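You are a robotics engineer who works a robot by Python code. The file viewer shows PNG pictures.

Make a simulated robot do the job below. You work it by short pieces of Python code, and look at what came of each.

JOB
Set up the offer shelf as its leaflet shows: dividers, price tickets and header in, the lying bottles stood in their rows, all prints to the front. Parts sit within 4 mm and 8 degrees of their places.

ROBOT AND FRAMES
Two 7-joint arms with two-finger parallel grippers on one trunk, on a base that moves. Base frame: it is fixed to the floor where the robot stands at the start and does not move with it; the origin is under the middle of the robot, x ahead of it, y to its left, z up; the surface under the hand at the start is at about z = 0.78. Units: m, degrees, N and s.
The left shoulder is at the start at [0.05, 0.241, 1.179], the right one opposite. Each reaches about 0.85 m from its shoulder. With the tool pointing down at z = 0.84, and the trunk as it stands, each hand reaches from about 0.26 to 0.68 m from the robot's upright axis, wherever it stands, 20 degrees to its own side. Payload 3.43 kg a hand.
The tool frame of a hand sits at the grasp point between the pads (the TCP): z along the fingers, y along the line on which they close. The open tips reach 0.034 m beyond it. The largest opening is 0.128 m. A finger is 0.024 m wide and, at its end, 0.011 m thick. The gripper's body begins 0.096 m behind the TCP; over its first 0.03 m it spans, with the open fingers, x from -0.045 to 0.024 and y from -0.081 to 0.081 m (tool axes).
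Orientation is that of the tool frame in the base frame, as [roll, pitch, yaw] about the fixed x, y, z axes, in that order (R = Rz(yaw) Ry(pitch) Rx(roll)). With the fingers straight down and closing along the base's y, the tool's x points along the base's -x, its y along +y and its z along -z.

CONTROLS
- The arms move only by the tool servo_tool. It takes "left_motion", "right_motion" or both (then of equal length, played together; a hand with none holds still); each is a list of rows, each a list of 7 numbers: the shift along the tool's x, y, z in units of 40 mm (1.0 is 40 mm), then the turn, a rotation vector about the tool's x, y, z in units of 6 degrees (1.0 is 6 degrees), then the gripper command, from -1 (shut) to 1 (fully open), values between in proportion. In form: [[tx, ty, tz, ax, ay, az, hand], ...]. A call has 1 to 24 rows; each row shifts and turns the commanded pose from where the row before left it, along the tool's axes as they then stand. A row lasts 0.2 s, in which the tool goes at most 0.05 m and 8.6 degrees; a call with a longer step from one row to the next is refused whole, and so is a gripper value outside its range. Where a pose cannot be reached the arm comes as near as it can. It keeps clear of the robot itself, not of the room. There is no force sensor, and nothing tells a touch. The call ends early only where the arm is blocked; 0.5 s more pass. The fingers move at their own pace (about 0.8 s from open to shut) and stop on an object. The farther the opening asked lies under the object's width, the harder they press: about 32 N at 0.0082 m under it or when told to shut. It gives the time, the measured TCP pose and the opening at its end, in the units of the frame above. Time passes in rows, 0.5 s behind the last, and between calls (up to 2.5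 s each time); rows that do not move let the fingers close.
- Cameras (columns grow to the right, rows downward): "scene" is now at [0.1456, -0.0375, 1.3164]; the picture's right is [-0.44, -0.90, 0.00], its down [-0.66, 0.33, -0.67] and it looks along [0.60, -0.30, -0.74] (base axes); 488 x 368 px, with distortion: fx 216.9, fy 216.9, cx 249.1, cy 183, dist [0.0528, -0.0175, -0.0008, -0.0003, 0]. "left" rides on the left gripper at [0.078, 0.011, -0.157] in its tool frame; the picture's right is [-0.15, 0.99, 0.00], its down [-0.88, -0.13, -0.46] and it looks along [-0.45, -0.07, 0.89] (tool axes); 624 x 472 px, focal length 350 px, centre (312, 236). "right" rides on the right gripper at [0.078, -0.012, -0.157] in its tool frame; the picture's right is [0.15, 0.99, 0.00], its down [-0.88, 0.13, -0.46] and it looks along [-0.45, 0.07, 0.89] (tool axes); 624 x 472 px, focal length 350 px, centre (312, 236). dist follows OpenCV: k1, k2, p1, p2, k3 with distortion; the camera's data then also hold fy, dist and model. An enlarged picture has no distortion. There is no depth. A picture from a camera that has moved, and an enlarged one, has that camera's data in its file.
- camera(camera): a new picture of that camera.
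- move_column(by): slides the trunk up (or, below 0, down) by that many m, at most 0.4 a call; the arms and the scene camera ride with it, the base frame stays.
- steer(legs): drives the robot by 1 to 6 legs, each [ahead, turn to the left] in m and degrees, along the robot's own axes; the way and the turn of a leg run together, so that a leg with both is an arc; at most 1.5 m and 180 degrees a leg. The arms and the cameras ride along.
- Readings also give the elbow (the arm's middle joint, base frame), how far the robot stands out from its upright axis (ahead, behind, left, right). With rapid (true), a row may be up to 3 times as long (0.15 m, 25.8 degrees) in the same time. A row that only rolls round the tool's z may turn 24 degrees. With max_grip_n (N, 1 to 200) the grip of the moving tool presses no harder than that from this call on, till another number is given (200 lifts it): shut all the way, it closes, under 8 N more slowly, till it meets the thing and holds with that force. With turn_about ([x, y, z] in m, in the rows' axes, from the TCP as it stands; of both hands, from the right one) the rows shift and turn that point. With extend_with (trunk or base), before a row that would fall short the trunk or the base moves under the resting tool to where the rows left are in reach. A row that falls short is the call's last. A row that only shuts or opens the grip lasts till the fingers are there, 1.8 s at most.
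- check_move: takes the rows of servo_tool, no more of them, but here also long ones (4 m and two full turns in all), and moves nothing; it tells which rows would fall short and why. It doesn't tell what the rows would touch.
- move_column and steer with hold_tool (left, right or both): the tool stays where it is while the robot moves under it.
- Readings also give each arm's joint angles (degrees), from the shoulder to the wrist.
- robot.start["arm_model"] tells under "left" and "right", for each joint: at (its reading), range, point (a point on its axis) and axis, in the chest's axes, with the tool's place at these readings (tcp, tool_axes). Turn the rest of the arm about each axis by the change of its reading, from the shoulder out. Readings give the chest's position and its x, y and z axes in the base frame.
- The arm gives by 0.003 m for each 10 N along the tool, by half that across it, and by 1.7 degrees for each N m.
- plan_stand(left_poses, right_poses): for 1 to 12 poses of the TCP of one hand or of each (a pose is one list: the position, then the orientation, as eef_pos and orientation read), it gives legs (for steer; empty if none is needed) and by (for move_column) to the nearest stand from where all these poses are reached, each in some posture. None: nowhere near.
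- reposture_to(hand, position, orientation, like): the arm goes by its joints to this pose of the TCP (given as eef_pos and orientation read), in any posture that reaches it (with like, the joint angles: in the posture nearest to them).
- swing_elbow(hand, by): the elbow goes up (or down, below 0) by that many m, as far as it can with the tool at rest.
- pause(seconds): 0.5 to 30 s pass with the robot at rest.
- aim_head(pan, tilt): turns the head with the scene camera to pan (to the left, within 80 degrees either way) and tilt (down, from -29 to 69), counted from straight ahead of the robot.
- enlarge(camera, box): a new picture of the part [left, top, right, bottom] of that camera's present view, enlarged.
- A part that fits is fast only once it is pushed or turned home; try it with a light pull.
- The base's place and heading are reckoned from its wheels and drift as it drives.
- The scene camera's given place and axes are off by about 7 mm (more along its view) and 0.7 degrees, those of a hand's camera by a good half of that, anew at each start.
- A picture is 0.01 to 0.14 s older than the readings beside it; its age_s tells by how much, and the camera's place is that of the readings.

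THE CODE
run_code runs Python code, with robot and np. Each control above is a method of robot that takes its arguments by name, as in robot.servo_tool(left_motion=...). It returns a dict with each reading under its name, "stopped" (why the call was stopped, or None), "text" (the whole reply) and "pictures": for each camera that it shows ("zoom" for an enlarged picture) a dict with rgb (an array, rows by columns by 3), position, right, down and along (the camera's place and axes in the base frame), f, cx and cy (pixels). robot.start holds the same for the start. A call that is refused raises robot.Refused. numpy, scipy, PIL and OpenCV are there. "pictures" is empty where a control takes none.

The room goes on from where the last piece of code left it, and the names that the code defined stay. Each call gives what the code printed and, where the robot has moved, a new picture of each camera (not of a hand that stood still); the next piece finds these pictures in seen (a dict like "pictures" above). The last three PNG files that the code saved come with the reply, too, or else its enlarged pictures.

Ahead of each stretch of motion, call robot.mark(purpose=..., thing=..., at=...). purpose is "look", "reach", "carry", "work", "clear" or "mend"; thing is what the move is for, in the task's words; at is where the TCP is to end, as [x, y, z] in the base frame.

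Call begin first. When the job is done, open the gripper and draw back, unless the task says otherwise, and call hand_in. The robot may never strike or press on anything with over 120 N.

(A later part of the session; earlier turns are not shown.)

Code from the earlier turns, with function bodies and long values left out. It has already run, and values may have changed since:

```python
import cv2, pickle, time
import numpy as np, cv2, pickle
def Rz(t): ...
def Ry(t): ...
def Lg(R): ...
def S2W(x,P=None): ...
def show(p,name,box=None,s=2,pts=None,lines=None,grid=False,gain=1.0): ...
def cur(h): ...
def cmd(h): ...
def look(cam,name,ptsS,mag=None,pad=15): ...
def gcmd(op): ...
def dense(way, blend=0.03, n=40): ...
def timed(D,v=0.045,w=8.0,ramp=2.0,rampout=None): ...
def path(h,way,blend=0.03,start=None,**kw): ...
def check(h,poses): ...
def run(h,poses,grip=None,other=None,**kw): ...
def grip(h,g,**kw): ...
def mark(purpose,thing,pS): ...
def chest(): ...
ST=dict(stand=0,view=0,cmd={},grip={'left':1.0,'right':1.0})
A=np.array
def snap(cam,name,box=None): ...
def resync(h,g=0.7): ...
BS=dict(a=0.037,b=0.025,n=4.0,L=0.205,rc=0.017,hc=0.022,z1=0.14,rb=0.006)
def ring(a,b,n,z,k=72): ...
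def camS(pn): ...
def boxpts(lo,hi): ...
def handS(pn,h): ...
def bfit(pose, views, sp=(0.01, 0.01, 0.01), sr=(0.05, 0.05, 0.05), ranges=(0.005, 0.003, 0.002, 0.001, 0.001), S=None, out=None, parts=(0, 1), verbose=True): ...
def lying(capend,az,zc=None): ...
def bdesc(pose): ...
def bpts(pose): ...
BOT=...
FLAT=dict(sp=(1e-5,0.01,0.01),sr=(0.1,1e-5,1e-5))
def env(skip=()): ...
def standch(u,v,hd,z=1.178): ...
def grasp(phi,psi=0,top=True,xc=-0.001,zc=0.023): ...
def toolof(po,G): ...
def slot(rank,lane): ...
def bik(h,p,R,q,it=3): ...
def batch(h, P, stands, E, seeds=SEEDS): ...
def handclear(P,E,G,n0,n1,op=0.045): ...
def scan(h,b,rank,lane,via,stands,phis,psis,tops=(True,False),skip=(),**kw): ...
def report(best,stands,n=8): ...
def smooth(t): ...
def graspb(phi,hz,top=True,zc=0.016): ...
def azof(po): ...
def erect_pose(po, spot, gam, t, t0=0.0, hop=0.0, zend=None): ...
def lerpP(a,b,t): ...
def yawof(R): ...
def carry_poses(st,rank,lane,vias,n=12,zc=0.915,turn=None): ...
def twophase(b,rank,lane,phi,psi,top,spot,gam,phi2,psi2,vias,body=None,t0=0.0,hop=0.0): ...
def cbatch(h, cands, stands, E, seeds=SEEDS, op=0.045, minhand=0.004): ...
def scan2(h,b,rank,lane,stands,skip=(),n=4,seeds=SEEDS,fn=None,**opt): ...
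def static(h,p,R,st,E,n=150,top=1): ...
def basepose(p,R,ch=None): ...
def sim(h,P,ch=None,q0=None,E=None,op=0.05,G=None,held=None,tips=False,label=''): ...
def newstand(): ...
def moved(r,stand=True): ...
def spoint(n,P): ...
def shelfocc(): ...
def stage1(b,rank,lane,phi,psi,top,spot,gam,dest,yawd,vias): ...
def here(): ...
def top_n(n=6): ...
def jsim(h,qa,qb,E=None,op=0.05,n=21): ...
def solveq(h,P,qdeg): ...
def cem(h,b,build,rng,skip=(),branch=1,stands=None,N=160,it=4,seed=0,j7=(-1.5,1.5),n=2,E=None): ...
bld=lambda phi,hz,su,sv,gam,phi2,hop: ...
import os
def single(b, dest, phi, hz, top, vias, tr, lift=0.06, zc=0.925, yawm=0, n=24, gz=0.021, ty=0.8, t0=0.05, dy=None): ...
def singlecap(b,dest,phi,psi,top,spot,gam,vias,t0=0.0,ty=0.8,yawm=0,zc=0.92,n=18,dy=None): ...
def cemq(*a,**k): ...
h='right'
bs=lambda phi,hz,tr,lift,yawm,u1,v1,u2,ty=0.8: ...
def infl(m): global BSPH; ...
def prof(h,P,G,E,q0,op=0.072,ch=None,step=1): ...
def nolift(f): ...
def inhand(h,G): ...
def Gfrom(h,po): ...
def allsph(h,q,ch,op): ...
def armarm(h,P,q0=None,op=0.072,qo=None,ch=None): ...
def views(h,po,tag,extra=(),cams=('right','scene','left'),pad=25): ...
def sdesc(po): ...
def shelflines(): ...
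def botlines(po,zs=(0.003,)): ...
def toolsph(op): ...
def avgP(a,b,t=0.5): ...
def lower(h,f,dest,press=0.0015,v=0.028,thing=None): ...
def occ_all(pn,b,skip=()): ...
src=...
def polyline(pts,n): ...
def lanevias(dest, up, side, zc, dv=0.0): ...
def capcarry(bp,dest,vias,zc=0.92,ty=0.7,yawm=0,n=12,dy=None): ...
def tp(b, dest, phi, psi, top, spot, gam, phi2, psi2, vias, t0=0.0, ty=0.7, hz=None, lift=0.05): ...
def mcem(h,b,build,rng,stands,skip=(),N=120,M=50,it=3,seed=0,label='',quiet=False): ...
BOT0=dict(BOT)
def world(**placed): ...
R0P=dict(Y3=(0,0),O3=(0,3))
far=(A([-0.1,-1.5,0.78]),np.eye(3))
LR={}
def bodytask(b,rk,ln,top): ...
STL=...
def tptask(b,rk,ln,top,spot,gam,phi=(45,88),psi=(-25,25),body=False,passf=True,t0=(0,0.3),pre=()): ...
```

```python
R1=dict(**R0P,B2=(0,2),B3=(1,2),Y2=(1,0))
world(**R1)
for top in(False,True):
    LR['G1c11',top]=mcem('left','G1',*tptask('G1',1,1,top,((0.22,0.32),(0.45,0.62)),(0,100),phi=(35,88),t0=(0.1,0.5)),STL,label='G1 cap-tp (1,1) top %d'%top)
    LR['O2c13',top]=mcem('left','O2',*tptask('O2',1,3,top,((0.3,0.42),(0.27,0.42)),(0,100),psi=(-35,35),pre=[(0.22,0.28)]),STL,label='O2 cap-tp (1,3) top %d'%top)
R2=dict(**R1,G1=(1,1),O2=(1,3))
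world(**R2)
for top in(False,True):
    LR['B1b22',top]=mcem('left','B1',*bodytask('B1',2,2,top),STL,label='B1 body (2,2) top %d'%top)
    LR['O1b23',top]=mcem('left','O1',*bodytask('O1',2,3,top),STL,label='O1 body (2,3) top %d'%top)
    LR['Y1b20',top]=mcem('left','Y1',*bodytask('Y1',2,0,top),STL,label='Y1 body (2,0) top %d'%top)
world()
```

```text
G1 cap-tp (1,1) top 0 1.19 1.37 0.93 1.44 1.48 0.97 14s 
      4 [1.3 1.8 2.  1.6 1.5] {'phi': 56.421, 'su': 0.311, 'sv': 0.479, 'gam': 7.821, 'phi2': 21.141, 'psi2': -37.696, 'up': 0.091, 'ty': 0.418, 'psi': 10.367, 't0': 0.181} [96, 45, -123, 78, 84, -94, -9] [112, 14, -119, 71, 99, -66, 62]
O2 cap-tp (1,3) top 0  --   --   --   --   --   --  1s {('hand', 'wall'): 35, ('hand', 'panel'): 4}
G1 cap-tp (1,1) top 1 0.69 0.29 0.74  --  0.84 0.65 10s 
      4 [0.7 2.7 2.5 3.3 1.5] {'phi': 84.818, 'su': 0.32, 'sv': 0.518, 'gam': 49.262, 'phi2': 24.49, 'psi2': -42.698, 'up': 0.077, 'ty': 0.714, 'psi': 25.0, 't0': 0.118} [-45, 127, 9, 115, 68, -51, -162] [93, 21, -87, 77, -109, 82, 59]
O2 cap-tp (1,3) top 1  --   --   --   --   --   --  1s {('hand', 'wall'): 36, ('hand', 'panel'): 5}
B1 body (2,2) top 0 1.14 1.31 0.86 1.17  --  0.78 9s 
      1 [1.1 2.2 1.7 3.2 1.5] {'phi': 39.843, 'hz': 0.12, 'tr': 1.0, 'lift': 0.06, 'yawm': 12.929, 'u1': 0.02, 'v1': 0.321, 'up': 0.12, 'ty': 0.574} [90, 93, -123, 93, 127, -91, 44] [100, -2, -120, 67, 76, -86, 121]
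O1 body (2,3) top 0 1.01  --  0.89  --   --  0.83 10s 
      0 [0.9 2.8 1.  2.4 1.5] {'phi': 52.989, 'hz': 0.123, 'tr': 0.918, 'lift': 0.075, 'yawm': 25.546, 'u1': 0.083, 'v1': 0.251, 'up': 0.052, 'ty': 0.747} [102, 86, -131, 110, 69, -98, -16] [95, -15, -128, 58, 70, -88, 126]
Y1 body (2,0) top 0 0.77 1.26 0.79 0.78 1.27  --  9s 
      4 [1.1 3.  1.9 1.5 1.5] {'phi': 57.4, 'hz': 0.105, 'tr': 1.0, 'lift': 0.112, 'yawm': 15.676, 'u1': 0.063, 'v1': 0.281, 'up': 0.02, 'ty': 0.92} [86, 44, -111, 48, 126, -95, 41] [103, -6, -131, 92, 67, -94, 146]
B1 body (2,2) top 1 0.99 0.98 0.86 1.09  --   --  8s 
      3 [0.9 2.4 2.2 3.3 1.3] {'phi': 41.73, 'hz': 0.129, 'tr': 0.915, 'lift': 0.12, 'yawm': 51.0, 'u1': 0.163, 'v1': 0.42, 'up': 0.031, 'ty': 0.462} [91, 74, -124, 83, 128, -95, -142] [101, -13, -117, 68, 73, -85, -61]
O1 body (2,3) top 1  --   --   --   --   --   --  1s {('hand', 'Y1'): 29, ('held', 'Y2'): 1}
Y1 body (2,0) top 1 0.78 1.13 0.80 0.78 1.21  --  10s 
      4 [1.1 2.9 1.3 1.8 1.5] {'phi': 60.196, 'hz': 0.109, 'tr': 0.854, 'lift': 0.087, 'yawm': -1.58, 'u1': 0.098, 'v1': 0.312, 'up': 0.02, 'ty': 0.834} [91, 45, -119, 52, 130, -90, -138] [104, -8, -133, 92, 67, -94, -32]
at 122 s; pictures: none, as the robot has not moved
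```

```python
src=src.replace("max(c0[2]+lift,e[2]+0.04)+0.02],e+[0,0,0.04],e]","max(c0[2]+lift,e[2]+0.075)+0.01],e+[0,0,0.07],e]");open('lib8.py','w').write(src);exec(src)
STL=[(-0.42,0.28,-47,1.22),(-0.42,0.36,-50,1.2),(-0.41,0.34,-62,1.17),(-0.41,0.3,-50,1.15),(-0.42,0.33,-42,1.2),(-0.41,0.27,-60,1.14)]
world(**R0P,Y2=far)
LR['B3t02',0]=mcem('left','B3',*tptask('B3',0,2,False,((-0.05,0.25),(0.225,0.26)),(-90,20),body=True),STL,label='B3 body-tp (0,2)')
world(**R0P,Y2=(1,0),B3=(0,2))
LR['B2b12',0]=mcem('left','B2',*bodytask('B2',1,2,False),STL,label='B2 body (1,2)')
LR['B1b12',0]=mcem('left','B1',*bodytask('B1',1,2,False),STL,label='B1 body (1,2)')
world(**R1,G1=(1,1))
for top in(False,True):
    LR['O2c13',top]=mcem('left','O2',*tptask('O2',1,3,top,((0.26,0.42),(0.27,0.45)),(-10,80),phi=(75,90),psi=(5,38),pre=[(0.2,0.28)]),STL,label='O2 cap-tp (1,3) top %d'%top,N=200)
world(**R2,B1=(2,2),Y1=(2,0),O1=(2,3))
for top in(False,True):
    LR['G3c21',top]=mcem('left','G3',*tptask('G3',2,1,top,((0.24,0.36),(0.25,0.5)),(-30,30),phi=(25,60),psi=(-30,30),t0=(-0.01,0),pre=[(0.15,0.3)]),STL,label='G3 cap-tp (2,1) top %d'%top,N=200)
world()
```

```text
B3 body-tp (0,2) 1.01 1.08 0.99 1.01 1.11 0.80 13s 
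      4 [0.9 2.2 1.7 1.6 1.8] {'phi': 69.063, 'su': 0.208, 'sv': 0.26, 'gam': -45.168, 'phi2': 32.923, 'psi2': -5.374, 'up': 0.105, 'ty': 0.661, 'hz': 0.103} [84, 83, -90, 65, 101, -103, 25] [101, 3, -108, 55, 77, -81, 90]
B2 body (1,2) 0.79 0.76 0.79 0.83 0.35  --  7s 
      3 [0.7 0.8 1.  2.  1. ] {'phi': 74.329, 'hz': 0.118, 'tr': 0.93, 'lift': 0.079, 'yawm': 24.629, 'u1': 0.104, 'v1': 0.3, 'up': 0.073, 'ty': 0.429} [104, 48, -126, 56, 103, -87, -37] [106, -10, -141, 83, 65, -98, 144]
B1 body (1,2) 1.25 1.33 1.00 1.08 1.42 0.80 8s 
      4 [1.2 2.1 2.7 2.5 1.5] {'phi': 38.839, 'hz': 0.116, 'tr': 1.0, 'lift': 0.06, 'yawm': -8.95, 'u1': 0.0, 'v1': 0.263, 'up': 0.064, 'ty': 0.775} [80, 83, -113, 88, 128, -94, 42] [96, -4, -115, 60, 70, -83, 111]
O2 cap-tp (1,3) top 0 0.89 0.46 0.80 1.00  --  0.69 15s 
      3 [0.9 1.  1.9 1.2 1.5] {'phi': 86.068, 'su': 0.341, 'sv': 0.316, 'gam': 80.0, 'phi2': 22.191, 'psi2': -31.145, 'up': 0.075, 'ty': 0.487, 'psi': 20.623, 't0': 0.178} [101, 48, -123, 53, 91, -67, -28] [108, 13, -104, 61, 89, -81, 67]
O2 cap-tp (1,3) top 1  --   --   --   --   --   --  3s {('hand', 'panel'): 4, ('held', 'Y1c'): 7}
G3 cap-tp (2,1) top 0 0.60 0.22 0.76 0.76  --  0.79 10s 
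      5 [0.6 1.5 2.  1.8 1.5] {'phi': 37.823, 'su': 0.304, 'sv': 0.5, 'gam': 2.64, 'phi2': 13.563, 'psi2': 39.571, 'up': 0.08, 'ty': 0.977, 'psi': -16.809, 't0': -0.003} [71, 76, -91, 61, 154, -46, 77] [-46, 138, 54, 105, 113, -92, 150]
G3 cap-tp (2,1) top 1 0.35  --  0.78 0.78  --  0.80 10s 
      5 [0.7 1.4 1.9 1.9 1.5] {'phi': 40.206, 'su': 0.302, 'sv': 0.5, 'gam': -17.322, 'phi2': 19.319, 'psi2': -44.361, 'up': 0.075, 'ty': 0.902, 'psi': -16.367, 't0': -0.002} [53, 75, -64, 63, 136, -48, -92] [-18, 136, 27, 126, 108, -60, -109]
at 122 s; pictures: none, as the robot has not moved
```

```python
world(Y2=(0,0),O3=(0,3),B3=(0,2))
SL=(-0.41,0.30,-50,1.15)
E=env(['Y3'])
for st in[SL,(-0.41,0.30,-50,1.2),(-0.42,0.30,-45,1.2)]:
  for phi,psi,top in[(85,25,True),(85,30,True),(78,30,False),(85,20,False)]:
    G=grasp(phi,psi,top);p,R=toolof(slot(1,0),G);print(st,phi,psi,top,static('right',p,R,st,E))
world()
HS=[(here()[0][0],here()[0][1],here()[0][2],z) for z in(1.221,1.16,1.28)]
f=lambda phi,psi,su,sv,gam,yawm,u1,v1,u2,ty,t0:singlecap('Y2',slot(0,0),phi,psi,False,(su,sv),gam,[(u1,v1),(u2,-0.05),(u2,0.1)],ty=ty,yawm=yawm,t0=t0,n=14)
LR['Y2s']=mcem('right','Y2',f,dict(phi=(30,75),psi=(-30,30),su=(0.22,0.29),sv=(-0.56,-0.26),gam=(-90,10),yawm=(-50,30),u1=(0.08,0.25),v1=(-0.35,-0.2),u2=(0.03,0.09),ty=(0.3,1.0),t0=(0,0.5)),HS,N=250,M=100,it=5)
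```

```text
(-0.41, 0.3, -50, 1.15) 85 25 True 1.5 jm31(J2) arm0.126 [70, 8, -90, 91, 0, -9, -109]
(-0.41, 0.3, -50, 1.15) 85 30 True 1.5 jm31(J2) arm0.120 [71, 8, -89, 87, -94, 2, -14]
(-0.41, 0.3, -50, 1.15) 78 30 False 1.5 jm30(J2) arm0.150 [76, 7, -90, 88, 71, -10, 5]
(-0.41, 0.3, -50, 1.15) 85 20 False 1.5 jm30(J2) arm0.131 [70, 7, -90, 94, -7, -18, 78]
(-0.41, 0.3, -50, 1.2) 85 25 True 1.5 jm30(J2) arm0.124 [64, 7, -90, 86, -22, -5, -93]
(-0.41, 0.3, -50, 1.2) 85 30 True 1.5 jm30(J2) arm0.120 [65, 7, -90, 82, -4, 3, -111]
(-0.41, 0.3, -50, 1.2) 78 30 False 1.5 jm29(J2) arm0.145 [69, 6, -90, 84, 80, -8, -11]
(-0.41, 0.3, -50, 1.2) 85 20 False 1.5 jm29(J2) arm0.131 [62, 6, -90, 90, -19, -14, 83]
(-0.42, 0.3, -45, 1.2) 85 25 True 1.7 jm34(J2) arm0.124 [63, 11, -89, 89, -24, -8, -92]
(-0.42, 0.3, -45, 1.2) 85 30 True 1.7 jm34(J2) arm0.126 [65, 11, -90, 85, -120, -2, 6]
(-0.42, 0.3, -45, 1.2) 78 30 False 1.7 jm34(J2) arm0.152 [70, 11, -90, 87, 58, -7, 12]
(-0.42, 0.3, -45, 1.2) 85 20 False 1.7 jm34(J2) arm0.130 [62, 11, -90, 92, -22, -17, 86]
Y2 0.95 0.82 0.80 17s 
      0 [0.8 1.1 2.2 0.9 0.9] {'phi': 51.185, 'psi': 20.655, 'su': 0.236, 'sv': -0.451, 'gam': -20.954, 'yawm': 30.0, 'u1': 0.243, 'v1': -0.331, 'u2': 0.089, 'ty': 0.979, 't0': 0.206} [82, 45, -117, 42, 94, -103, -55] [86, 20, -93, 83, 35, -86, 94]
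at 122 s; pictures: none, as the robot has not moved
```

```python
def L2R(po,SLs):
    cL,RL=standch(*SLs);c,Rc=chest();return c+Rc@(RL.T@(po[0]-cL)),Rc@RL.T@po[1]
def R2L(po,SLs):
    cL,RL=standch(*SLs);c,Rc=chest();return cL+RL@(Rc.T@(po[0]-c)),RL@Rc.T@po[1]
def y3chain(top,phi,psi,su,sv,gam,t0,u1,v1,pu,pv,pz,py,ty,phi2=None,psi2=None):
    po=BOT['Y3'];G=grasp(phi,psi,top,zc=0.026);g=toolof(po,G);P=[(g[0]-g[1][:,2]*0.035+[0,0,0.02],g[1]),g];B=[None,None]
    for t in np.linspace(0,1,10)[1:]:
        bp=erect_pose(po,(su,sv),gam,t,t0,0);P.append(toolof(bp,G));B.append(bp if t>0.3 else None)
    if phi2 is not None:
        for t in np.linspace(0,1,5)[1:]: P.append(toolof(bp,grasp(phi+(phi2-phi)*t,psi+(psi2-psi)*t,top)));B.append(None)
        G=grasp(phi2,psi2,top)
    y0=yawof(bp[1])
    for p,f in polyline([bp[0],[su,sv,0.86],[u1,v1,0.93],[0.08,-0.24,pz],[pu,pv,pz]],14):
        c=(p,Rz(np.radians(y0+(py-y0)*smooth(f/ty))));P.append(toolof(c,G));B.append(c)
    y3chain.G=G;y3chain.park=c
    return P,B
world(Y2=(0,0),O3=(0,3))
Y3R={}
for top in(True,False):
    Y3R[top]=mcem('right','Y3',lambda **k:y3chain(top,**k),dict(phi=(72,90),psi=(15,30),su=(0.435,0.45),sv=(-0.42,-0.27),gam=(20,120),t0=(0,0.4),u1=(0.25,0.36),v1=(-0.36,-0.24),pu=(-0.08,0.02),pv=(-0.12,0.03),pz=(0.93,1.02),py=(20,90),ty=(0.4,1.0)),HS[:2],N=250,M=100,it=5,label='single top %d'%top)
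    Y3R[top,2]=mcem('right','Y3',lambda **k:y3chain(top,**k),dict(phi=(72,90),psi=(15,30),su=(0.435,0.45),sv=(-0.42,-0.27),gam=(0,120),t0=(0,0.4),u1=(0.25,0.36),v1=(-0.36,-0.24),pu=(-0.08,0.02),pv=(-0.15,0.03),pz=(0.9,0.95),py=(0,90),ty=(0.4,1.0),phi2=(15,50),psi2=(-20,40)),HS[:2],N=250,M=100,it=4,label='regrip top %d'%top)
world()
```

```text
single top 1 1.29 0.86 15s 
      0 [1.2 1.1 3.5 1.5 2. ] {'phi': 89.752, 'psi': 30.0, 'su': 0.438, 'sv': -0.354, 'gam': 72.738, 't0': 0.002, 'u1': 0.289, 'v1': -0.272, 'pu': 0.007, 'pv': -0.113, 'pz': 0.946, 'py': 77.079, 'ty': 0.887} [34, 84, -56, 62, 81, -41, -60] [22, 106, -50, 127, -146, -44, 42]
regrip top 1 1.24 1.00 14s 
      0 [1.1 1.7 2.9 1.3 2. ] {'phi': 88.375, 'psi': 30.0, 'su': 0.437, 'sv': -0.373, 'gam': 42.552, 't0': 0.002, 'u1': 0.321, 'v1': -0.31, 'pu': -0.007, 'pv': 0.03, 'pz': 0.929, 'py': 13.33, 'ty': 0.559, 'phi2': 17.29, 'psi2': 33.415} [64, 86, -91, 62, 89, -37, -63] [116, 30, -96, 101, 97, -87, -110]
single top 0 0.82 0.81 14s 
      0 [0.7 0.9 3.5 0.8 2.1] {'phi': 80.764, 'psi': 27.949, 'su': 0.439, 'sv': -0.305, 'gam': 52.638, 't0': 0.101, 'u1': 0.321, 'v1': -0.353, 'pu': 0.002, 'pv': -0.117, 'pz': 1.02, 'py': 79.882, 'ty': 0.572} [61, 85, -89, 53, 113, -37, 93] [122, 106, -110, 129, -30, 42, 122]
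regrip top 0 1.48 1.03 17s 
      0 [1.3 1.3 4.  1.4 2. ] {'phi': 90.0, 'psi': 29.514, 'su': 0.438, 'sv': -0.358, 'gam': 56.629, 't0': 0.266, 'u1': 0.282, 'v1': -0.265, 'pu': -0.002, 'pv': -0.062, 'pz': 0.947, 'py': 88.189, 'ty': 0.941, 'phi2': 44.281, 'psi2': 40.0} [42, 84, -64, 62, 82, -41, 120] [90, 69, -72, 110, 125, -73, -40]
at 122 s; pictures: none, as the robot has not moved
```

```python
world()
f=lambda phi,psi,su,sv,gam,yawm,u1,v1,u2,ty,t0:singlecap('O3',slot(0,3),phi,psi,False,(su,sv),gam,[(u1,v1),(u2,-0.2),(u2,-0.135)],ty=ty,yawm=yawm,t0=t0,n=14)
LR['O3s']=mcem('right','O3',f,dict(phi=(30,75),psi=(-30,30),su=(0.11,0.147),sv=(-0.58,-0.26),gam=(-70,10),yawm=(-40,30),u1=(0.1,0.25),v1=(-0.32,-0.23),u2=(0.06,0.155),ty=(0.3,1.0),t0=(0,0.5)),HS[:1],N=300,M=150,it=5)
def y2chain(phi,hz,lift,u1,v1,pu,pv,pz,py,tr,ty,yawm):
    P,B=single('Y2',(A([pu,pv,pz-0.09]),Rz(np.radians(py))),phi,hz,False,[(u1,v1),(0.08,-0.24)],tr,lift,zc=pz+0.01,yawm=yawm,ty=ty,n=16);return P[:-1],B[:-1]
world(Y3=(0,0),O3=(0,3))
LR['Y2h']=mcem('right','Y2',y2chain,dict(phi=(35,70),hz=(0.105,0.125),lift=(0.06,0.12),u1=(0.15,0.25),v1=(-0.36,-0.26),pu=(-0.06,0.02),pv=(-0.12,0.05),pz=(0.93,1.02),py=(30,90),tr=(0.6,1.0),ty=(0.4,1.0),yawm=(-30,30)),HS[:1],N=250,M=120,it=4)
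world()
```

```text
O3 0.79 11s 
      0 [0.6 1.1 2.5 5.4 1.7] {'phi': 46.94, 'psi': -14.93, 'su': 0.146, 'sv': -0.545, 'gam': 4.457, 'yawm': 18.233, 'u1': 0.25, 'v1': -0.315, 'u2': 0.14, 'ty': 0.591, 't0': 0.304} [81, 63, -112, 105, 68, -107, 10] [105, 41, -115, 114, 60, -104, 133]
Y2 1.26 6s 
      0 [1.1 1.3 3.5 4.1 3.5] {'phi': 47.965, 'hz': 0.105, 'lift': 0.12, 'u1': 0.179, 'v1': -0.315, 'pu': 0.019, 'pv': 0.05, 'pz': 0.963, 'py': 90.0, 'tr': 0.601, 'ty': 0.49, 'yawm': 30.0} [88, 68, -119, 81, 74, -97, -26] [111, 56, -111, 121, 76, -37, 30]
at 122 s; pictures: none, as the robot has not moved
```

```python
fY2=lambda phi,psi,su,sv,gam,yawm,u1,v1,u2,ty,t0,v2:singlecap('Y2',slot(0,0),phi,psi,False,(su,sv),gam,[(u1,v1),(u2+0.02,v2),(u2,0.02),(u2+0.005,0.115)],ty=ty,yawm=yawm,t0=t0,n=18)
LR['Y2s']=mcem('right','Y2',fY2,dict(phi=(42,70),psi=(0,25),su=(0.232,0.27),sv=(-0.56,-0.28),gam=(-60,10),yawm=(-10,50),u1=(0.15,0.28),v1=(-0.38,-0.22),u2=(0.05,0.09),ty=(0.6,1.0),t0=(0,0.5),v2=(-0.2,-0.1)),HS[:1],N=400,M=200,it=7)
r=LR['Y2s'][0][0];P,B=fY2(**r[2]);G=grasp(r[2]['phi'],r[2]['psi'],False);prof(h,P,G,env(['Y2']),r[4],op=0.042)
```

```text
Y2 1.19 24s 
      0 [1.1 1.1 2.7 1.1 1.1] {'phi': 51.703, 'psi': 19.557, 'su': 0.257, 'sv': -0.308, 'gam': -17.028, 'yawm': 49.447, 'u1': 0.191, 'v1': -0.289, 'u2': 0.09, 'ty': 1.0, 't0': 0.411, 'v2': -0.192} [87, 45, -130, 45, 103, -99, -53] [100, 16, -114, 82, 49, -77, 105]
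0 [ 0.247 -0.352  0.881] hand  52 box    panel  held  28 O3     tilt 90 arm  44 jm 16 [87, 45, -130, 45, 103, -99, -53]
1 [ 0.238 -0.374  0.82 ] hand   1 tip    table  held  -0 table  tilt 90 arm  43 jm 18 [79, 44, -129, 42, 104, -92, -54]
2 [ 0.238 -0.384  0.855] hand  30 tip    O3     held   2 table  tilt 80 arm  69 jm 19 [89, 57, -128, 58, 102, -89, -54]
3 [ 0.237 -0.4    0.887] hand  43 tip    O3     held   3 table  tilt 70 arm 107 jm 20 [98, 68, -127, 67, 101, -89, -58]
4 [ 0.237 -0.421  0.916] hand  63 tip    O3     held   4 table  tilt 60 arm 108 jm 22 [105, 79, -125, 71, 101, -90, -64]
5 [ 0.238 -0.445  0.94 ] hand  87 tip    O3     held   4 table  tilt 50 arm 104 jm 23 [110, 87, -122, 71, 102, -92, -73]
6 [ 0.246 -0.434  0.96 ] hand 106 tip    O3     held   4 table  tilt 40 arm 102 jm 23 [112, 89, -120, 68, 109, -92, -77]
7 [ 0.258 -0.395  0.974] hand 127 tip    O3     held   3 table  tilt 30 arm 103 jm 28 [112, 89, -119, 66, 118, -87, -76]
8 [ 0.265 -0.349  0.982] hand 137 tip    hstand held   2 table  tilt 20 arm 101 jm 27 [111, 90, -120, 69, 127, -78, -74]
9 [ 0.265 -0.319  0.985] hand 120 tip    panel  held   0 table  tilt 10 arm  96 jm 26 [110, 93, -121, 74, 134, -68, -76]
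10 [ 0.257 -0.326  0.98 ] hand 122 tip    panel  held  -2 table  tilt  0 arm  82 jm 20 [110, 99, -124, 77, 144, -63, -87]
11 [ 0.26  -0.326  1.018] hand 126 tip    panel  held  20 hstand tilt  0 arm  95 jm 19 [112, 94, -121, 69, 145, -76, -90]
12 [ 0.262 -0.325  1.055] hand 130 tip    panel  held  49 hstand tilt  0 arm 105 jm 19 [113, 88, -119, 61, 145, -87, -93]
13 [ 0.247 -0.319  1.084] hand 116 tip    panel  held  82 hstand tilt  0 arm 107 jm 21 [116, 87, -116, 61, 143, -93, -92]
14 [ 0.219 -0.31   1.106] hand 100 tip    panel  held  96 panel  tilt  0 arm 106 jm 20 [120, 90, -114, 69, 140, -95, -87]
15 [ 0.192 -0.295  1.122] hand  88 tip    panel  held  79 panel  tilt  0 arm 101 jm 21 [122, 92, -112, 77, 138, -94, -81]
16 [ 0.168 -0.267  1.122] hand  67 tip    panel  held  53 panel  tilt  0 arm  98 jm 26 [122, 94, -112, 86, 138, -89, -76]
17 [ 0.143 -0.238  1.122] hand  56 tip    panel  held  37 tray   tilt  0 arm  93 jm 28 [122, 96, -111, 95, 136, -82, -68]
18 [ 0.118 -0.21   1.122] hand  64 tip    panel  held  24 tray   tilt  0 arm  86 jm 32 [122, 98, -110, 105, 132, -73, -58]
19 [ 0.111 -0.174  1.122] hand  56 finger hdr    held  23 tray   tilt  0 arm  91 jm 32 [122, 96, -110, 112, 127, -63, -47]
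20 [ 0.105 -0.137  1.122] hand  50 finger hdr    held  23 tray   tilt  0 arm  99 jm 26 [120, 93, -110, 118, 117, -53, -30]
21 [ 0.098 -0.1    1.122] hand  57 finger hdr    held  23 tray   tilt  0 arm 109 jm 19 [120, 88, -110, 125, 99, -45, -3]
22 [ 0.091 -0.062  1.122] hand  63 body   hdr    held  23 tray   tilt  0 arm 123 jm 15 [119, 79, -111, 129, 74, -45, 32]
23 [ 0.084 -0.024  1.122] hand  73 tip    hdr    held  17 G2     tilt  0 arm 133 jm 14 [118, 65, -111, 130, 57, -55, 63]
24 [0.079 0.016 1.122] hand  77 tip    hdr    held   9 G2     tilt  0 arm 142 jm 19 [115, 49, -109, 125, 52, -69, 84]
25 [0.078 0.056 1.122] hand  78 tip    hdr    held  11 G2     tilt  0 arm 148 jm 30 [113, 34, -108, 114, 53, -80, 97]
26 [0.078 0.097 1.122] hand  80 tip    hdr    held  14 G2     tilt  0 arm 151 jm 27 [111, 20, -107, 98, 57, -88, 103]
27 [0.104 0.114 1.117] hand  55 tip    hdr    held   6 G2     tilt  0 arm 148 jm 28 [109, 17, -108, 89, 57, -87, 101]
28 [0.14  0.122 1.11 ] hand  20 tip    hdr    held  12 tray   tilt  0 arm 144 jm 33 [107, 17, -109, 83, 56, -82, 97]
29 [0.143 0.122 1.02 ] hand  17 tip    panel  held -63 tray   tilt  0 arm 127 jm 34 [99, 16, -113, 82, 49, -78, 105]
err 0.0002209605779497725
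at 122 s; pictures: none, as the robot has not moved
```

```python
src2='''
def capair(b,dest,phi,psi,top,tl,dv,g0,vias,tr=0.8,ty=0.8,yawm=0,zc=0.92,n=18,du=0.0,gz=0.023,ne=8):
    # by the cap: tip it up on its bottom edge till tl degrees are left, lift, finish the turn on the way
    po=BOT[b];G=grasp(phi,psi,top,zc=gz);g=toolof(po,G);P=[(g[0]-g[1][:,2]*0.035+[0,0,0.03],g[1]),g];B=[None,None]
    x,R=po;e0=x+R[:,0]*BS['b'];side=np.cross([0,0,1],R[:,2])
    for t in np.linspace(0,1,ne+1)[1:]:
        s=smooth((t-0.25)/0.75);R2=Rz(np.radians(g0*s))@R@Ry(-np.radians(90-tl)*t);e=e0+(R[:,2]*dv+side*du)*s
        bp=(e-R2[:,0]*BS['b'],R2);P.append(toolof(bp,G));B.append(bp if t>0.5 else None)
    cm=A([0,0,0.186]);c0=bp[0]+bp[1]@cm;y0=yawof(R@Ry(-np.pi/2))+g0;dy=(yawof(dest[1])-y0+180)%360-180
    pts=[c0,[c0[0]+(vias[0][0]-c0[0])*0.15,c0[1]+(vias[0][1]-c0[1])*0.15,0.186+0.85]]+[[v[0],v[1],(v[2] if len(v)>2 else zc)+0.186] for v in vias]+[[dest[0][0]-0.003,dest[0][1],min(zc-0.005,dest[0][2]+0.095)+0.186]]
    for p,f in polyline(pts,n):
        R2=Rz(np.radians(y0+dy*smooth(f/ty)+yawm*np.sin(np.pi*min(1,f/ty))))@Ry(np.radians(tl)*(1-smooth(f/tr)));c=(p-R2@cm,R2);P.append(toolof(c,G));B.append(c)
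    P.append(toolof(dest,G));B.append(None)
    return P,B
'''
open('lib9.py','w').write(src2);exec(src2)
fY2=lambda phi,psi,tl,dv,du,g0,yawm,u1,v1,u2,ty,tr,v2:capair('Y2',slot(0,0),phi,psi,False,tl,dv,g0,[(u1,v1),(u2+0.02,v2),(u2,0.02),(u2+0.005,0.125)],tr=tr,ty=ty,yawm=yawm,du=du)
infl(0.006)
LR['Y2s']=mcem('right','Y2',fY2,dict(phi=(42,75),psi=(-5,14),tl=(0,22),dv=(0,0.09),du=(-0.025,0),g0=(-30,5),yawm=(-30,50),u1=(0.15,0.28),v1=(-0.38,-0.22),u2=(0.04,0.09),ty=(0.6,1.0),tr=(0.4,1.0),v2=(-0.2,-0.1)),HS[:1],N=400,M=200,it=7)
infl(0)
r=LR['Y2s'][0][0];P,B=fY2(**r[2]);G=grasp(r[2]['phi'],r[2]['psi'],False);prof(h,P,G,env(['Y2']),r[4],op=0.042)
```

```text
Y2 1.09 28s 
      0 [0.9 1.  2.4 2.2 1. ] {'phi': 59.06, 'psi': 14.0, 'tl': 20.353, 'dv': 0.09, 'du': -0.002, 'g0': -5.273, 'yawm': 49.165, 'u1': 0.196, 'v1': -0.296, 'u2': 0.071, 'ty': 1.0, 'tr': 0.991, 'v2': -0.199} [93, 54, -129, 60, 100, -92, -45] [95, 12, -112, 80, 40, -86, 111]
0 [ 0.244 -0.358  0.882] hand  55 tip    hstand held  25 O3     tilt 90 arm  41 jm 18 [93, 54, -129, 60, 100, -92, -45]
1 [ 0.236 -0.376  0.823] hand   4 tip    table  held  -0 table  tilt 90 arm  48 jm 18 [85, 53, -129, 57, 101, -85, -45]
2 [ 0.236 -0.385  0.852] hand  28 tip    O3s    held   1 table  tilt 81 arm  81 jm 19 [93, 64, -128, 67, 100, -83, -48]
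3 [ 0.236 -0.398  0.88 ] hand  35 tip    O3     held   3 table  tilt 73 arm 107 jm 21 [100, 73, -126, 73, 100, -83, -52]
4 [ 0.237 -0.409  0.906] hand  54 tip    O3     held   3 table  tilt 64 arm 106 jm 23 [105, 81, -124, 75, 101, -85, -58]
5 [ 0.24  -0.414  0.928] hand  75 tip    O3     held   4 table  tilt 55 arm 103 jm 26 [108, 87, -121, 75, 104, -86, -63]
6 [ 0.242 -0.416  0.948] hand  93 tip    O3     held   4 table  tilt 46 arm  98 jm 28 [111, 92, -119, 74, 108, -86, -68]
7 [ 0.244 -0.422  0.963] hand 107 tip    O3     held   4 table  tilt 38 arm  90 jm 29 [113, 96, -117, 73, 113, -86, -73]
8 [ 0.243 -0.434  0.974] hand 118 tip    O3     held   3 table  tilt 29 arm  80 jm 28 [114, 100, -117, 70, 119, -87, -80]
9 [ 0.24  -0.458  0.981] hand 124 tip    O3     held   2 table  tilt 20 arm  71 jm 26 [116, 104, -117, 64, 125, -89, -89]
10 [ 0.239 -0.445  1.022] hand 164 tip    O3     held  17 O3     tilt 20 arm  82 jm 17 [117, 99, -113, 62, 124, -98, -90]
11 [ 0.235 -0.427  1.059] hand 194 body   wall   held  39 O3     tilt 20 arm  94 jm 11 [118, 95, -110, 60, 124, -104, -91]
12 [ 0.226 -0.39   1.079] hand 180 tip    panel  held  53 O3     tilt 19 arm 100 jm 10 [119, 93, -109, 64, 126, -105, -88]
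13 [ 0.217 -0.354  1.099] hand 142 tip    panel  held  79 O3     tilt 18 arm 106 jm 11 [119, 90, -109, 68, 129, -104, -84]
14 [ 0.207 -0.317  1.119] hand 108 tip    panel  held 106 O3c    tilt 16 arm 109 jm 14 [120, 88, -108, 71, 131, -101, -79]
15 [ 0.181 -0.287  1.124] hand  82 tip    panel  held  82 panel  tilt 15 arm 106 jm 19 [121, 90, -107, 81, 132, -96, -72]
16 [ 0.149 -0.259  1.123] hand  68 tip    panel  held  62 panel  tilt 13 arm  98 jm 27 [121, 94, -107, 93, 132, -88, -64]
17 [ 0.116 -0.231  1.123] hand  73 tip    panel  held  60 tray   tilt 12 arm  87 jm 34 [121, 98, -106, 105, 130, -79, -54]
18 [ 0.095 -0.197  1.122] hand  82 finger hdr    held  32 tray   tilt 10 arm  84 jm 30 [121, 99, -107, 114, 126, -69, -44]
19 [ 0.088 -0.155  1.122] hand  69 finger hdr    held  23 tray   tilt  8 arm  92 jm 24 [119, 96, -107, 120, 119, -57, -30]
20 [ 0.082 -0.113  1.121] hand  69 body   hdr    held  23 tray   tilt  7 arm 103 jm 17 [117, 91, -108, 127, 103, -46, -8]
21 [ 0.074 -0.07   1.121] hand  71 body   hdr    held  23 tray   tilt  5 arm 115 jm 12 [116, 83, -109, 132, 78, -42, 26]
22 [ 0.067 -0.026  1.12 ] hand  84 cam    leaf4  held  23 tray   tilt  4 arm 126 jm 10 [114, 70, -109, 134, 53, -49, 61]
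23 [0.062 0.018 1.12 ] hand  90 tip    G2c    held  23 tray   tilt  2 arm 133 jm 14 [111, 53, -107, 130, 43, -64, 83]
24 [0.061 0.063 1.12 ] hand  91 tip    G2c    held  23 tray   tilt  1 arm 138 jm 24 [109, 37, -105, 120, 42, -77, 95]
25 [0.06  0.109 1.119] hand  96 tip    hdr    held  23 tray   tilt  1 arm 141 jm 28 [106, 22, -104, 106, 44, -87, 102]
26 [0.096 0.119 1.116] hand  61 tip    hdr    held  15 G2     tilt  0 arm 139 jm 25 [105, 17, -105, 94, 45, -90, 103]
27 [0.138 0.123 1.113] hand  22 tip    hdr    held  13 G2     tilt  0 arm 137 jm 24 [103, 14, -106, 82, 46, -91, 103]
28 [0.141 0.123 1.018] hand  19 tip    panel  held -63 tray   tilt  0 arm 112 jm 28 [94, 12, -111, 80, 40, -87, 110]
err 0.0003544801644094243
at 122 s; pictures: none, as the robot has not moved
```

```python
infl(0.006)
LR['Y2s']=mcem('right','Y2',fY2,dict(phi=(62,66),psi=(6,12),tl=(10,20),dv=(0.03,0.11),du=(-0.02,0),g0=(-30,5),yawm=(0,55),u1=(0.15,0.28),v1=(-0.38,-0.22),u2=(0.04,0.09),ty=(0.8,1.0),tr=(0.6,1.0),v2=(-0.2,-0.1)),HS[:1],N=300,M=200,it=6)
infl(0)
r=LR['Y2s'][0][0];pY2=r[2];P,B=fY2(**pY2);G=grasp(pY2['phi'],pY2['psi'],False);g=P[1]
pre=(g[0]-g[1][:,2]*0.04+[0,0,0.02],g[1])
pc,Rc0=cmd(h);out=(pc-Rc0[:,2]*0.055+[0,0,0.012],Rc0)
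print('turn',np.degrees(np.linalg.norm(Lg(pre[1]@Rc0.T))),np.degrees(Lg(pre[1]@Rc0.T)))
RR=lambda t:lerpP((pc,Rc0),(pc,pre[1]),t)[1]
for a1,a2,a3 in[(0.25,0.6,0.9),(0.35,0.7,0.95),(0.15,0.5,0.85)]:
    way=[out,(A([0.08,-0.08,1.0]),RR(a1)),(A([0.13,-0.27,1.0]),RR(a2)),(A([0.22,-0.365,0.95]),RR(a3)),pre]
    T1=path(h,way,blend=[0.015,0.06,0.06,0.04])
    q1=sim(h,T1[2:],op=0.09,E=env(),label='reach',tips=True)
    q2=sim(h,[pre]+P[1:-1],q0=q1,op=0.042,E=env(['Y2']),G=G,held=(10,len(P)-3),label='carry')
```

```text
Y2 1.14 22s 
      0 [1.  1.4 2.4 2.3 1. ] {'phi': 64.213, 'psi': 11.975, 'tl': 19.658, 'dv': 0.102, 'du': -0.007, 'g0': -5.454, 'yawm': 54.954, 'u1': 0.16, 'v1': -0.288, 'u2': 0.089, 'ty': 0.999, 'tr': 1.0, 'v2': -0.102} [92, 62, -119, 66, 94, -92, -42] [87, 11, -105, 78, 28, -93, 109]
turn 128.0018541903909 [-64.3209  79.1487  77.3485]
reach n 18 err 0.0000 q [102, 56, -141, 65, 107, -83, -44] {'arm': (0.0527, ('wrist', 'panel', 17)), 'hand': (0.0148, ('tip', 'G2', 0)), 'self': (0.1193, 4), 'jm': (5.0688, (3, 15)), 'ext': (0.0755, 17)}
carry n 28 err 0.0003 q [105, 10, -113, 82, 46, -92, 109] {'arm': (0.0416, ('upper', 'leaf4', 9)), 'hand': (0.0311, ('finger', 'hstand', 1)), 'self': (0.1241, 24), 'jm': (5.8984, (3, 0)), 'ext': (0.057, 11), 'held': (0.011, ('G2', 24))}
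reach n 18 err 0.0000 q [100, 57, -137, 65, 104, -85, -44] {'arm': (0.0527, ('wrist', 'panel', 17)), 'hand': (0.0148, ('tip', 'G2', 0)), 'self': (0.1283, 4), 'jm': (9.4454, (3, 15)), 'ext': (0.0755, 17)}
carry n 28 err 0.0003 q [103, 11, -110, 82, 44, -93, 108] {'arm': (0.0512, ('upper', 'leaf4', 9)), 'hand': (0.0311, ('finger', 'hstand', 1)), 'self': (0.1237, 24), 'jm': (9.6519, (3, 1)), 'ext': (0.057, 11), 'held': (0.011, ('G2', 24))}
reach n 18 err 0.0000 q [103, 55, -144, 65, 109, -82, -45] {'arm': (0.0527, ('wrist', 'panel', 17)), 'hand': (0.0105, ('cam', 'leaf4', 5)), 'self': (0.1125, 3), 'jm': (1.1462, (3, 14)), 'ext': (0.0755, 17)}
carry n 28 err 0.0003 q [106, 10, -115, 82, 48, -90, 110] {'arm': (0.0325, ('upper', 'leaf4', 9)), 'hand': (0.0311, ('finger', 'hstand', 1)), 'self': (0.1244, 24), 'jm': (2.5488, (3, 0)), 'ext': (0.057, 11), 'held': (0.011, ('G2', 24))}
at 122 s; pictures: none, as the robot has not moved
```

```python
a1,a2,a3=0.35,0.7,0.95
way=[out,(A([0.085,-0.08,1.0]),RR(a1)),(A([0.135,-0.27,1.0]),RR(a2)),(A([0.22,-0.365,0.95]),RR(a3)),pre]
T1=path(h,way,blend=[0.015,0.06,0.06,0.04])
prof(h,T1,None,env(),np.radians(ST['r'][h+'_joint angles']),op=0.09);c=check(h,T1);print(c,armarm(h,T1));assert 'every row' in c
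mark('clear','green bottle',out[0])
grip(h,gcmd(0.09))
mark('reach','yellow bottle',pre[0])
run(h,T1,[gcmd(0.09)]*7+[gcmd(0.05)]*(len(T1)-7))
snap('right','y2r');look('scene','y2s',bpts(BOT['Y2']),pad=20)
leaf=boxpts([-0.17,-0.67,0.78],[-0.02,-0.25,1.047])
f=bfit(BOT['Y2'],{'y2r':handS('y2r','right')},out='a',**FLAT);print(bdesc(BOT['Y2']),'\n',bdesc(f))
fo=bfit(BOT['O3'],{'y2r':handS('y2r','right')},**FLAT);print(bdesc(BOT['O3']),'\n',bdesc(fo))
look('scene','chk',bpts(slot(0,1)),pad=10);show('chk','b',s=1.6,gain=1.3,lines=shelflines()+botlines(slot(0,1)))
```

```text
0 [0.131 0.042 0.942] hand   8 tip    G2     arm 101 jm 18 [91, 7, -127, 83, 43, -97, 135]
1 [0.103 0.042 0.961] hand   9 tip    G2     arm 108 jm 14 [93, 6, -125, 87, 46, -101, 137]
2 [0.089 0.025 0.975] hand  14 tip    G2     arm 119 jm 14 [97, 10, -124, 97, 48, -101, 134]
3 [0.088 0.004 0.98 ] hand  20 tip    G2     arm 128 jm 17 [101, 17, -123, 105, 50, -98, 129]
4 [ 0.087 -0.018  0.985] hand  27 tip    G2     arm 133 jm 21 [104, 23, -123, 112, 52, -94, 122]
5 [ 0.087 -0.04   0.99 ] hand  34 tip    G2     arm 137 jm 24 [107, 29, -123, 117, 55, -89, 114]
6 [ 0.086 -0.062  0.995] hand  45 tip    G2     arm 140 jm 23 [111, 36, -123, 121, 59, -85, 105]
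7 [ 0.089 -0.088  0.999] hand  58 tip    panel  arm 136 jm 20 [114, 43, -124, 124, 63, -81, 94]
8 [ 0.095 -0.118  1.   ] hand  50 tip    panel  arm 133 jm 18 [118, 51, -125, 126, 68, -79, 81]
9 [ 0.104 -0.152  1.   ] hand  40 tip    panel  arm 131 jm 18 [121, 59, -127, 126, 73, -77, 66]
10 [ 0.113 -0.186  1.   ] hand  45 tip    panel  arm 122 jm 19 [124, 66, -128, 125, 79, -78, 51]
11 [ 0.122 -0.219  1.   ] hand  63 tip    tray   arm 112 jm 18 [126, 72, -129, 122, 84, -82, 36]
12 [ 0.132 -0.252  0.998] hand  64 box    hdr    arm 107 jm 17 [128, 76, -130, 119, 88, -86, 23]
13 [ 0.147 -0.28   0.992] hand  63 box    hdr    arm 103 jm 16 [128, 78, -131, 113, 90, -89, 10]
14 [ 0.166 -0.305  0.982] hand  52 box    panel  arm  98 jm 14 [126, 77, -133, 105, 93, -91, -2]
15 [ 0.187 -0.329  0.969] hand  48 box    panel  arm  87 jm 12 [123, 74, -135, 97, 95, -92, -15]
16 [ 0.209 -0.352  0.955] hand  56 box    panel  arm  86 jm 11 [119, 71, -136, 87, 97, -92, -27]
17 [ 0.229 -0.363  0.921] hand  64 tip    Y2c    arm  70 jm  9 [110, 64, -138, 76, 100, -89, -37]
18 [ 0.24  -0.361  0.89 ] hand  42 tip    Y2s    arm  55 jm 10 [103, 59, -137, 68, 103, -86, -42]
19 [ 0.244 -0.36   0.879] hand  32 tip    hstand arm  53 jm 10 [100, 57, -137, 65, 104, -85, -44]
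err 2.1961428188947024e-06
every row is in reach (0.126, 'wrist', 'tip', 2)
right t=122.4 S [0.1399 0.043  0.9347] err mm [ 0.2  0.5 -1.4] deg [-0.04  0.1   0.04] open 0.0903 q [90.4, 7.7, -127.7, 81.5, 42.8, -95.2, 135.2] elbow [ 0.02 -0.18  1.21] chest [-0.0364, -0.4861, 1.221]
right t=126.9 S [ 0.2438 -0.3596  0.8775] err mm [ 0.2  0.8 -1.5] deg [-0.23  0.11 -0.18] open 0.0504 q [93.1, 59.5, -124.3, 64.8, 97.4, -89.7, -42.7] elbow [ 0.09 -0.44  1.22] chest [-0.0366, -0.4862, 1.2212]
fit n 69 med mm 0.48 d mm [-0.  -0.3 -4.7] deg [ 0.65 -0.   -0.  ]
bottom [ 0.2301 -0.5752  0.8039] capend [ 0.2318 -0.3787  0.8039] az 89.5 elev 0.00 
 bottom [ 0.2293 -0.5799  0.8039] capend [ 0.2332 -0.3834  0.8039] az 88.9 elev 0.00
fit n 68 med mm 0.52 d mm [-0.  -2.9 -2.2] deg [-0.81  0.    0.  ]
bottom [ 0.1446 -0.5845  0.8039] capend [ 0.148  -0.388   0.8039] az 89.0 elev 0.00 
 bottom [ 0.1488 -0.5868  0.8039] capend [ 0.1495 -0.3903  0.8039] az 89.8 elev -0.00
at 127 s; pictures: scene, right, a.png, b.png
```

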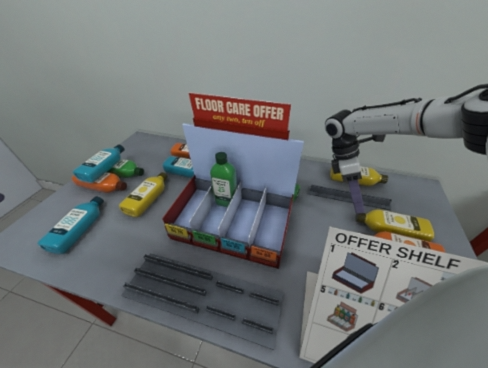

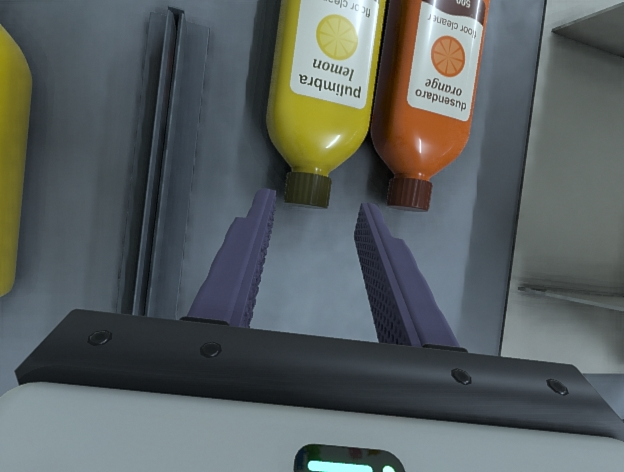

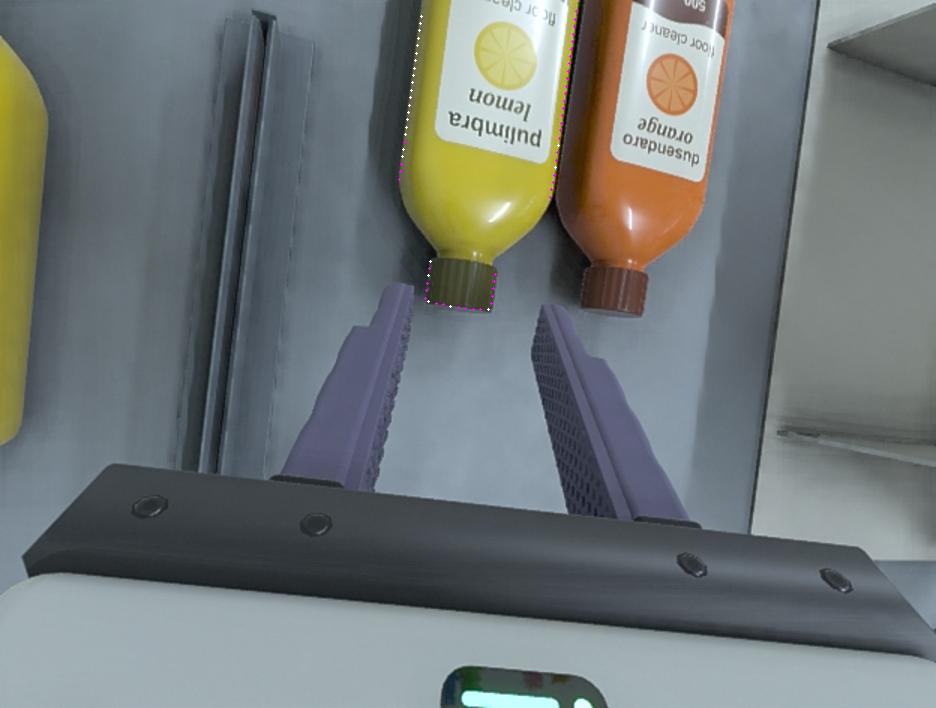

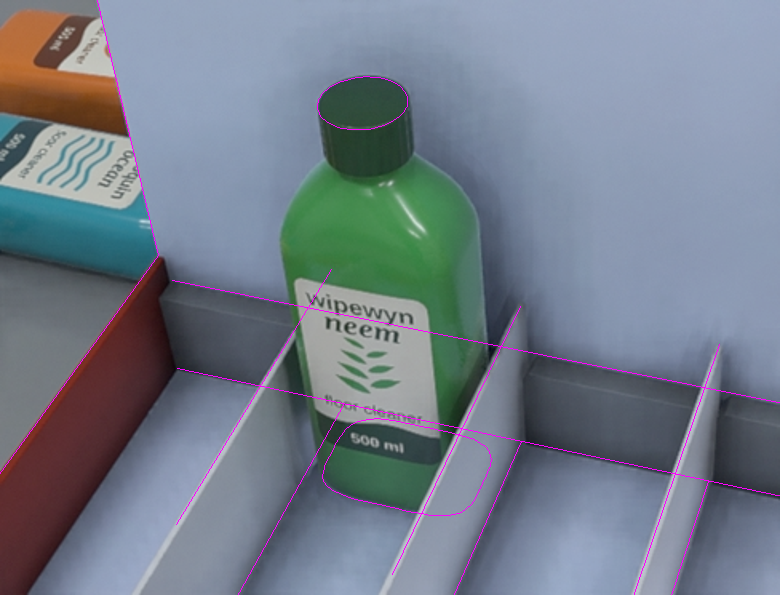

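```python
g2old=bpts(BOT0['G2']) if False else bpts(lying((0.2989,-0.5141),-0.7,0.8542))
V={'y2r':handS('y2r','right'),'y2s':handS('y2s','right')+[leaf,bpts(BOT['O3'])],'g2s':handS('g2s','right')+[leaf,g2old,bpts(BOT['O3'])],'g2r':handS('g2r','right')+[g2old]}
f2=bfit(f,V,out='a',ranges=(0.003,0.002,0.001,0.001),**FLAT);print(bdesc(f2))
for k in V:
    f3=bfit(f2,{k:V[k]},ranges=(0.003,0.002,0.001,0.001),verbose=False,**FLAT);print(k,bdesc(f3))
snap('right','y2z',[240,110,420,246]);snap('right','y2z2',[240,110,420,246])
def caplines(po):
    x,R=po;L=[]
    for z in(BS['L'],BS['L']-BS['hc']): r=ring(BS['rc'],BS['rc'],2,z);L.append(S2W(np.r_[r,r[:1]]@R.T+x))
    return L
show('y2z','b',s=1.6,gain=1.5,lines=caplines(f2)+caplines(fo))
```

```text
fit n 197 med mm 0.45 d mm [-0.  -0.2  0.9] deg [-0.46  0.   -0.  ]
bottom [ 0.2303 -0.579   0.8039] capend [ 0.2327 -0.3825  0.8039] az 89.3 elev -0.00
y2r bottom [ 0.2293 -0.5799  0.8039] capend [ 0.2332 -0.3834  0.8039] az 88.8 elev -0.00
y2s bottom [ 0.2307 -0.579   0.8039] capend [ 0.232  -0.3825  0.8039] az 89.6 elev -0.00
g2s bottom [ 0.2323 -0.5776  0.8039] capend [ 0.2312 -0.3811  0.8039] az 90.3 elev -0.00
g2r bottom [ 0.2302 -0.5785  0.8039] capend [ 0.2327 -0.382   0.8039] az 89.3 elev -0.00
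at 127 s; pictures: a.png, b.png
```

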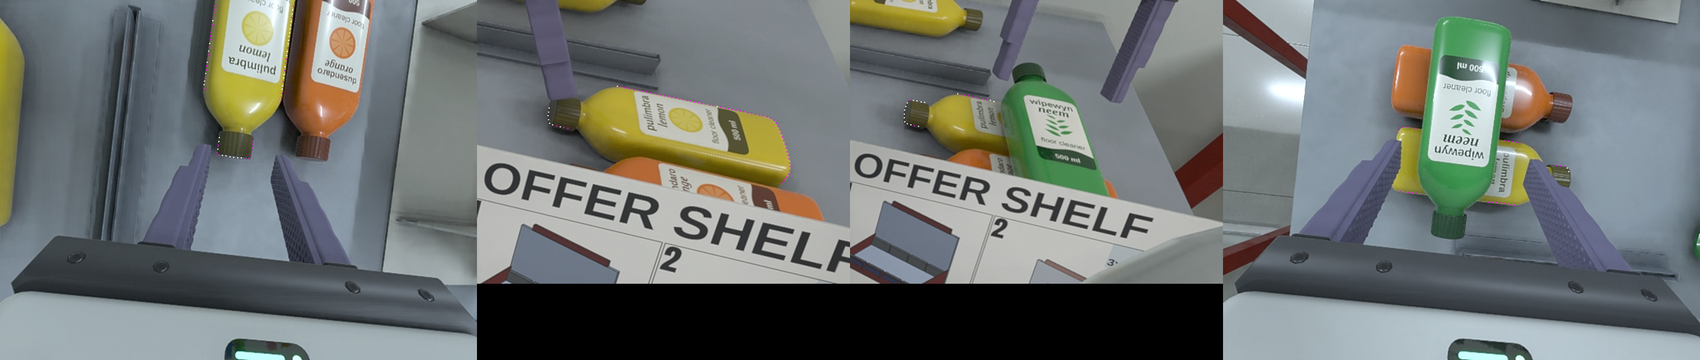

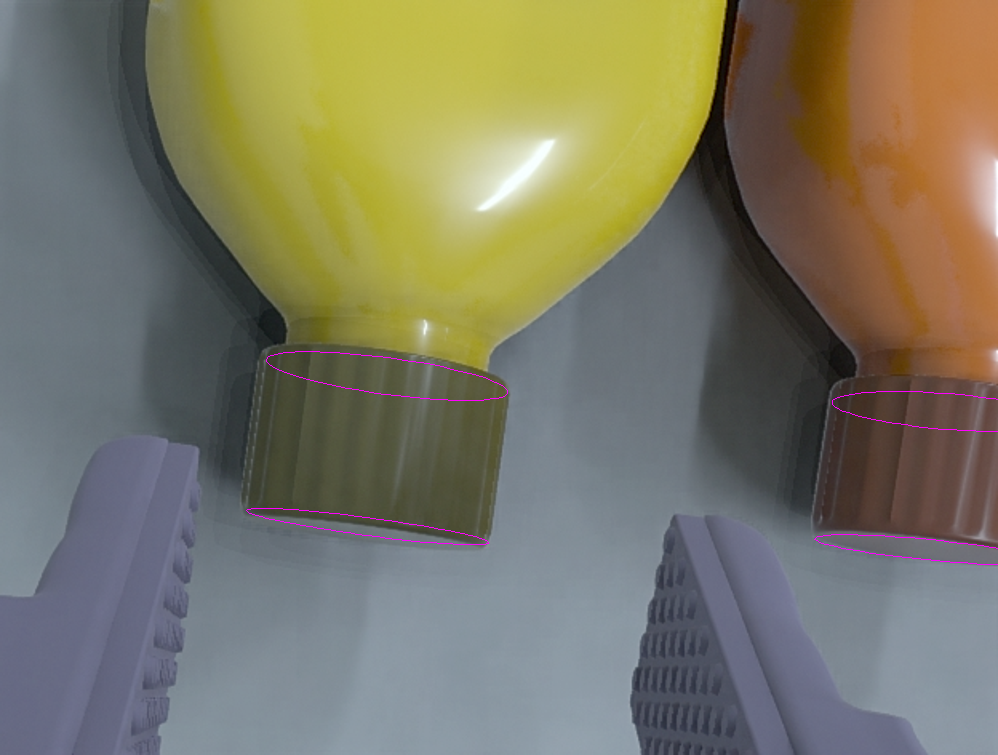

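```python
BS.update(rc=0.0165,hc=0.0215)
_grasp=grasp
def grasp(phi,psi=0,top=True,xc=-0.0025,zc=0.024): return _grasp(phi,psi,top,xc,zc)
BOT['Y2']=lying((0.2330,-0.3828),89.4);BOT['O3']=lying((0.149,-0.390),89.4);BOT0.update(Y2=BOT['Y2'],O3=BOT['O3'])
fY2=lambda phi,psi,tl,dv,du,g0,yawm,u1,v1,u2,ty,tr,v2:capair('Y2',slot(0,0),phi,psi,False,tl,dv,g0,[(u1,v1),(u2+0.02,v2),(u2,0.02),(u2+0.005,0.125)],tr=tr,ty=ty,yawm=yawm,du=du,gz=0.024)
pY2=dict(pY2);pY2.update(u2=0.078,tl=18.0)
P,B=fY2(**pY2);G=grasp(pY2['phi'],pY2['psi'],False);g=P[1];resync(h,0.8)
mid=(g[0]-g[1][:,2]*0.025,g[1])
T=path(h,[mid,g],blend=0.01,v=0.028)
T2=timed(dense(P[1:12],blend=0.01,n=6),v=0.036,w=7)
q=sim(h,T,op=0.044,E=env(['Y2']),tips=True);prof(h,T2,G,env(['Y2']),q,op=0.033,step=2)
mark('reach','yellow bottle',g[0])
run(h,T+[g],[gcmd(0.045)]*len(T)+[-1])
op=ST['tool'][h][2];assert 0.027<op<0.036,op
snap('right','y2g');show('y2g','a',s=1.6,gain=1.3)
print(check(h,T2))
```

```text
n 5 err 0.0000 q [86, 59, -125, 63, 98, -82, -44] {'arm': (0.0526, ('wrist', 'panel', 0)), 'hand': (0.0045, ('tip', 'table', 4)), 'self': (0.36, 4), 'jm': (21.9008, (3, 4)), 'ext': (0.0689, 4)}
0 [ 0.237 -0.383  0.829] hand  11 tip    table  held  -0 table  tilt 88 arm  72 jm 22 [87, 61, -125, 64, 98, -82, -44]
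2 [ 0.237 -0.398  0.869] hand  31 tip    O3     held   2 table  tilt 76 arm 102 jm 25 [95, 75, -122, 73, 98, -81, -50]
4 [ 0.239 -0.415  0.909] hand  57 tip    O3     held   3 table  tilt 63 arm 102 jm 29 [102, 87, -118, 76, 102, -83, -60]
6 [ 0.244 -0.42   0.941] hand  87 tip    O3     held   3 table  tilt 49 arm  97 jm 32 [105, 93, -114, 74, 109, -83, -69]
8 [ 0.247 -0.424  0.965] hand 112 tip    O3     held   3 table  tilt 36 arm  88 jm 32 [107, 98, -113, 71, 120, -83, -77]
10 [ 0.246 -0.447  0.979] hand 125 tip    O3     held   1 table  tilt 23 arm  78 jm 30 [110, 103, -116, 64, 132, -85, -90]
12 [ 0.24  -0.444  1.024] hand 169 tip    O3     held  18 O3     tilt 18 arm  86 jm 18 [111, 99, -113, 57, 134, -97, -96]
14 [ 0.235 -0.431  1.056] hand 193 body   wall   held  35 O3     tilt 17 arm  94 jm 11 [113, 95, -110, 56, 133, -104, -96]
err 3.1374709509746544e-06
right t=129.1 S [ 0.238  -0.3807  0.8239] err mm [0.7 0.2 0.2] deg [ 0.02 -0.41 -0.03] open 0.0322 q [85.6, 59.9, -123.7, 63.4, 96.8, -82.4, -42.9] elbow [ 0.09 -0.44  1.2 ] chest [-0.0365, -0.4861, 1.2212]
every row is in reach
at 129 s; pictures: scene, right, a.png
```

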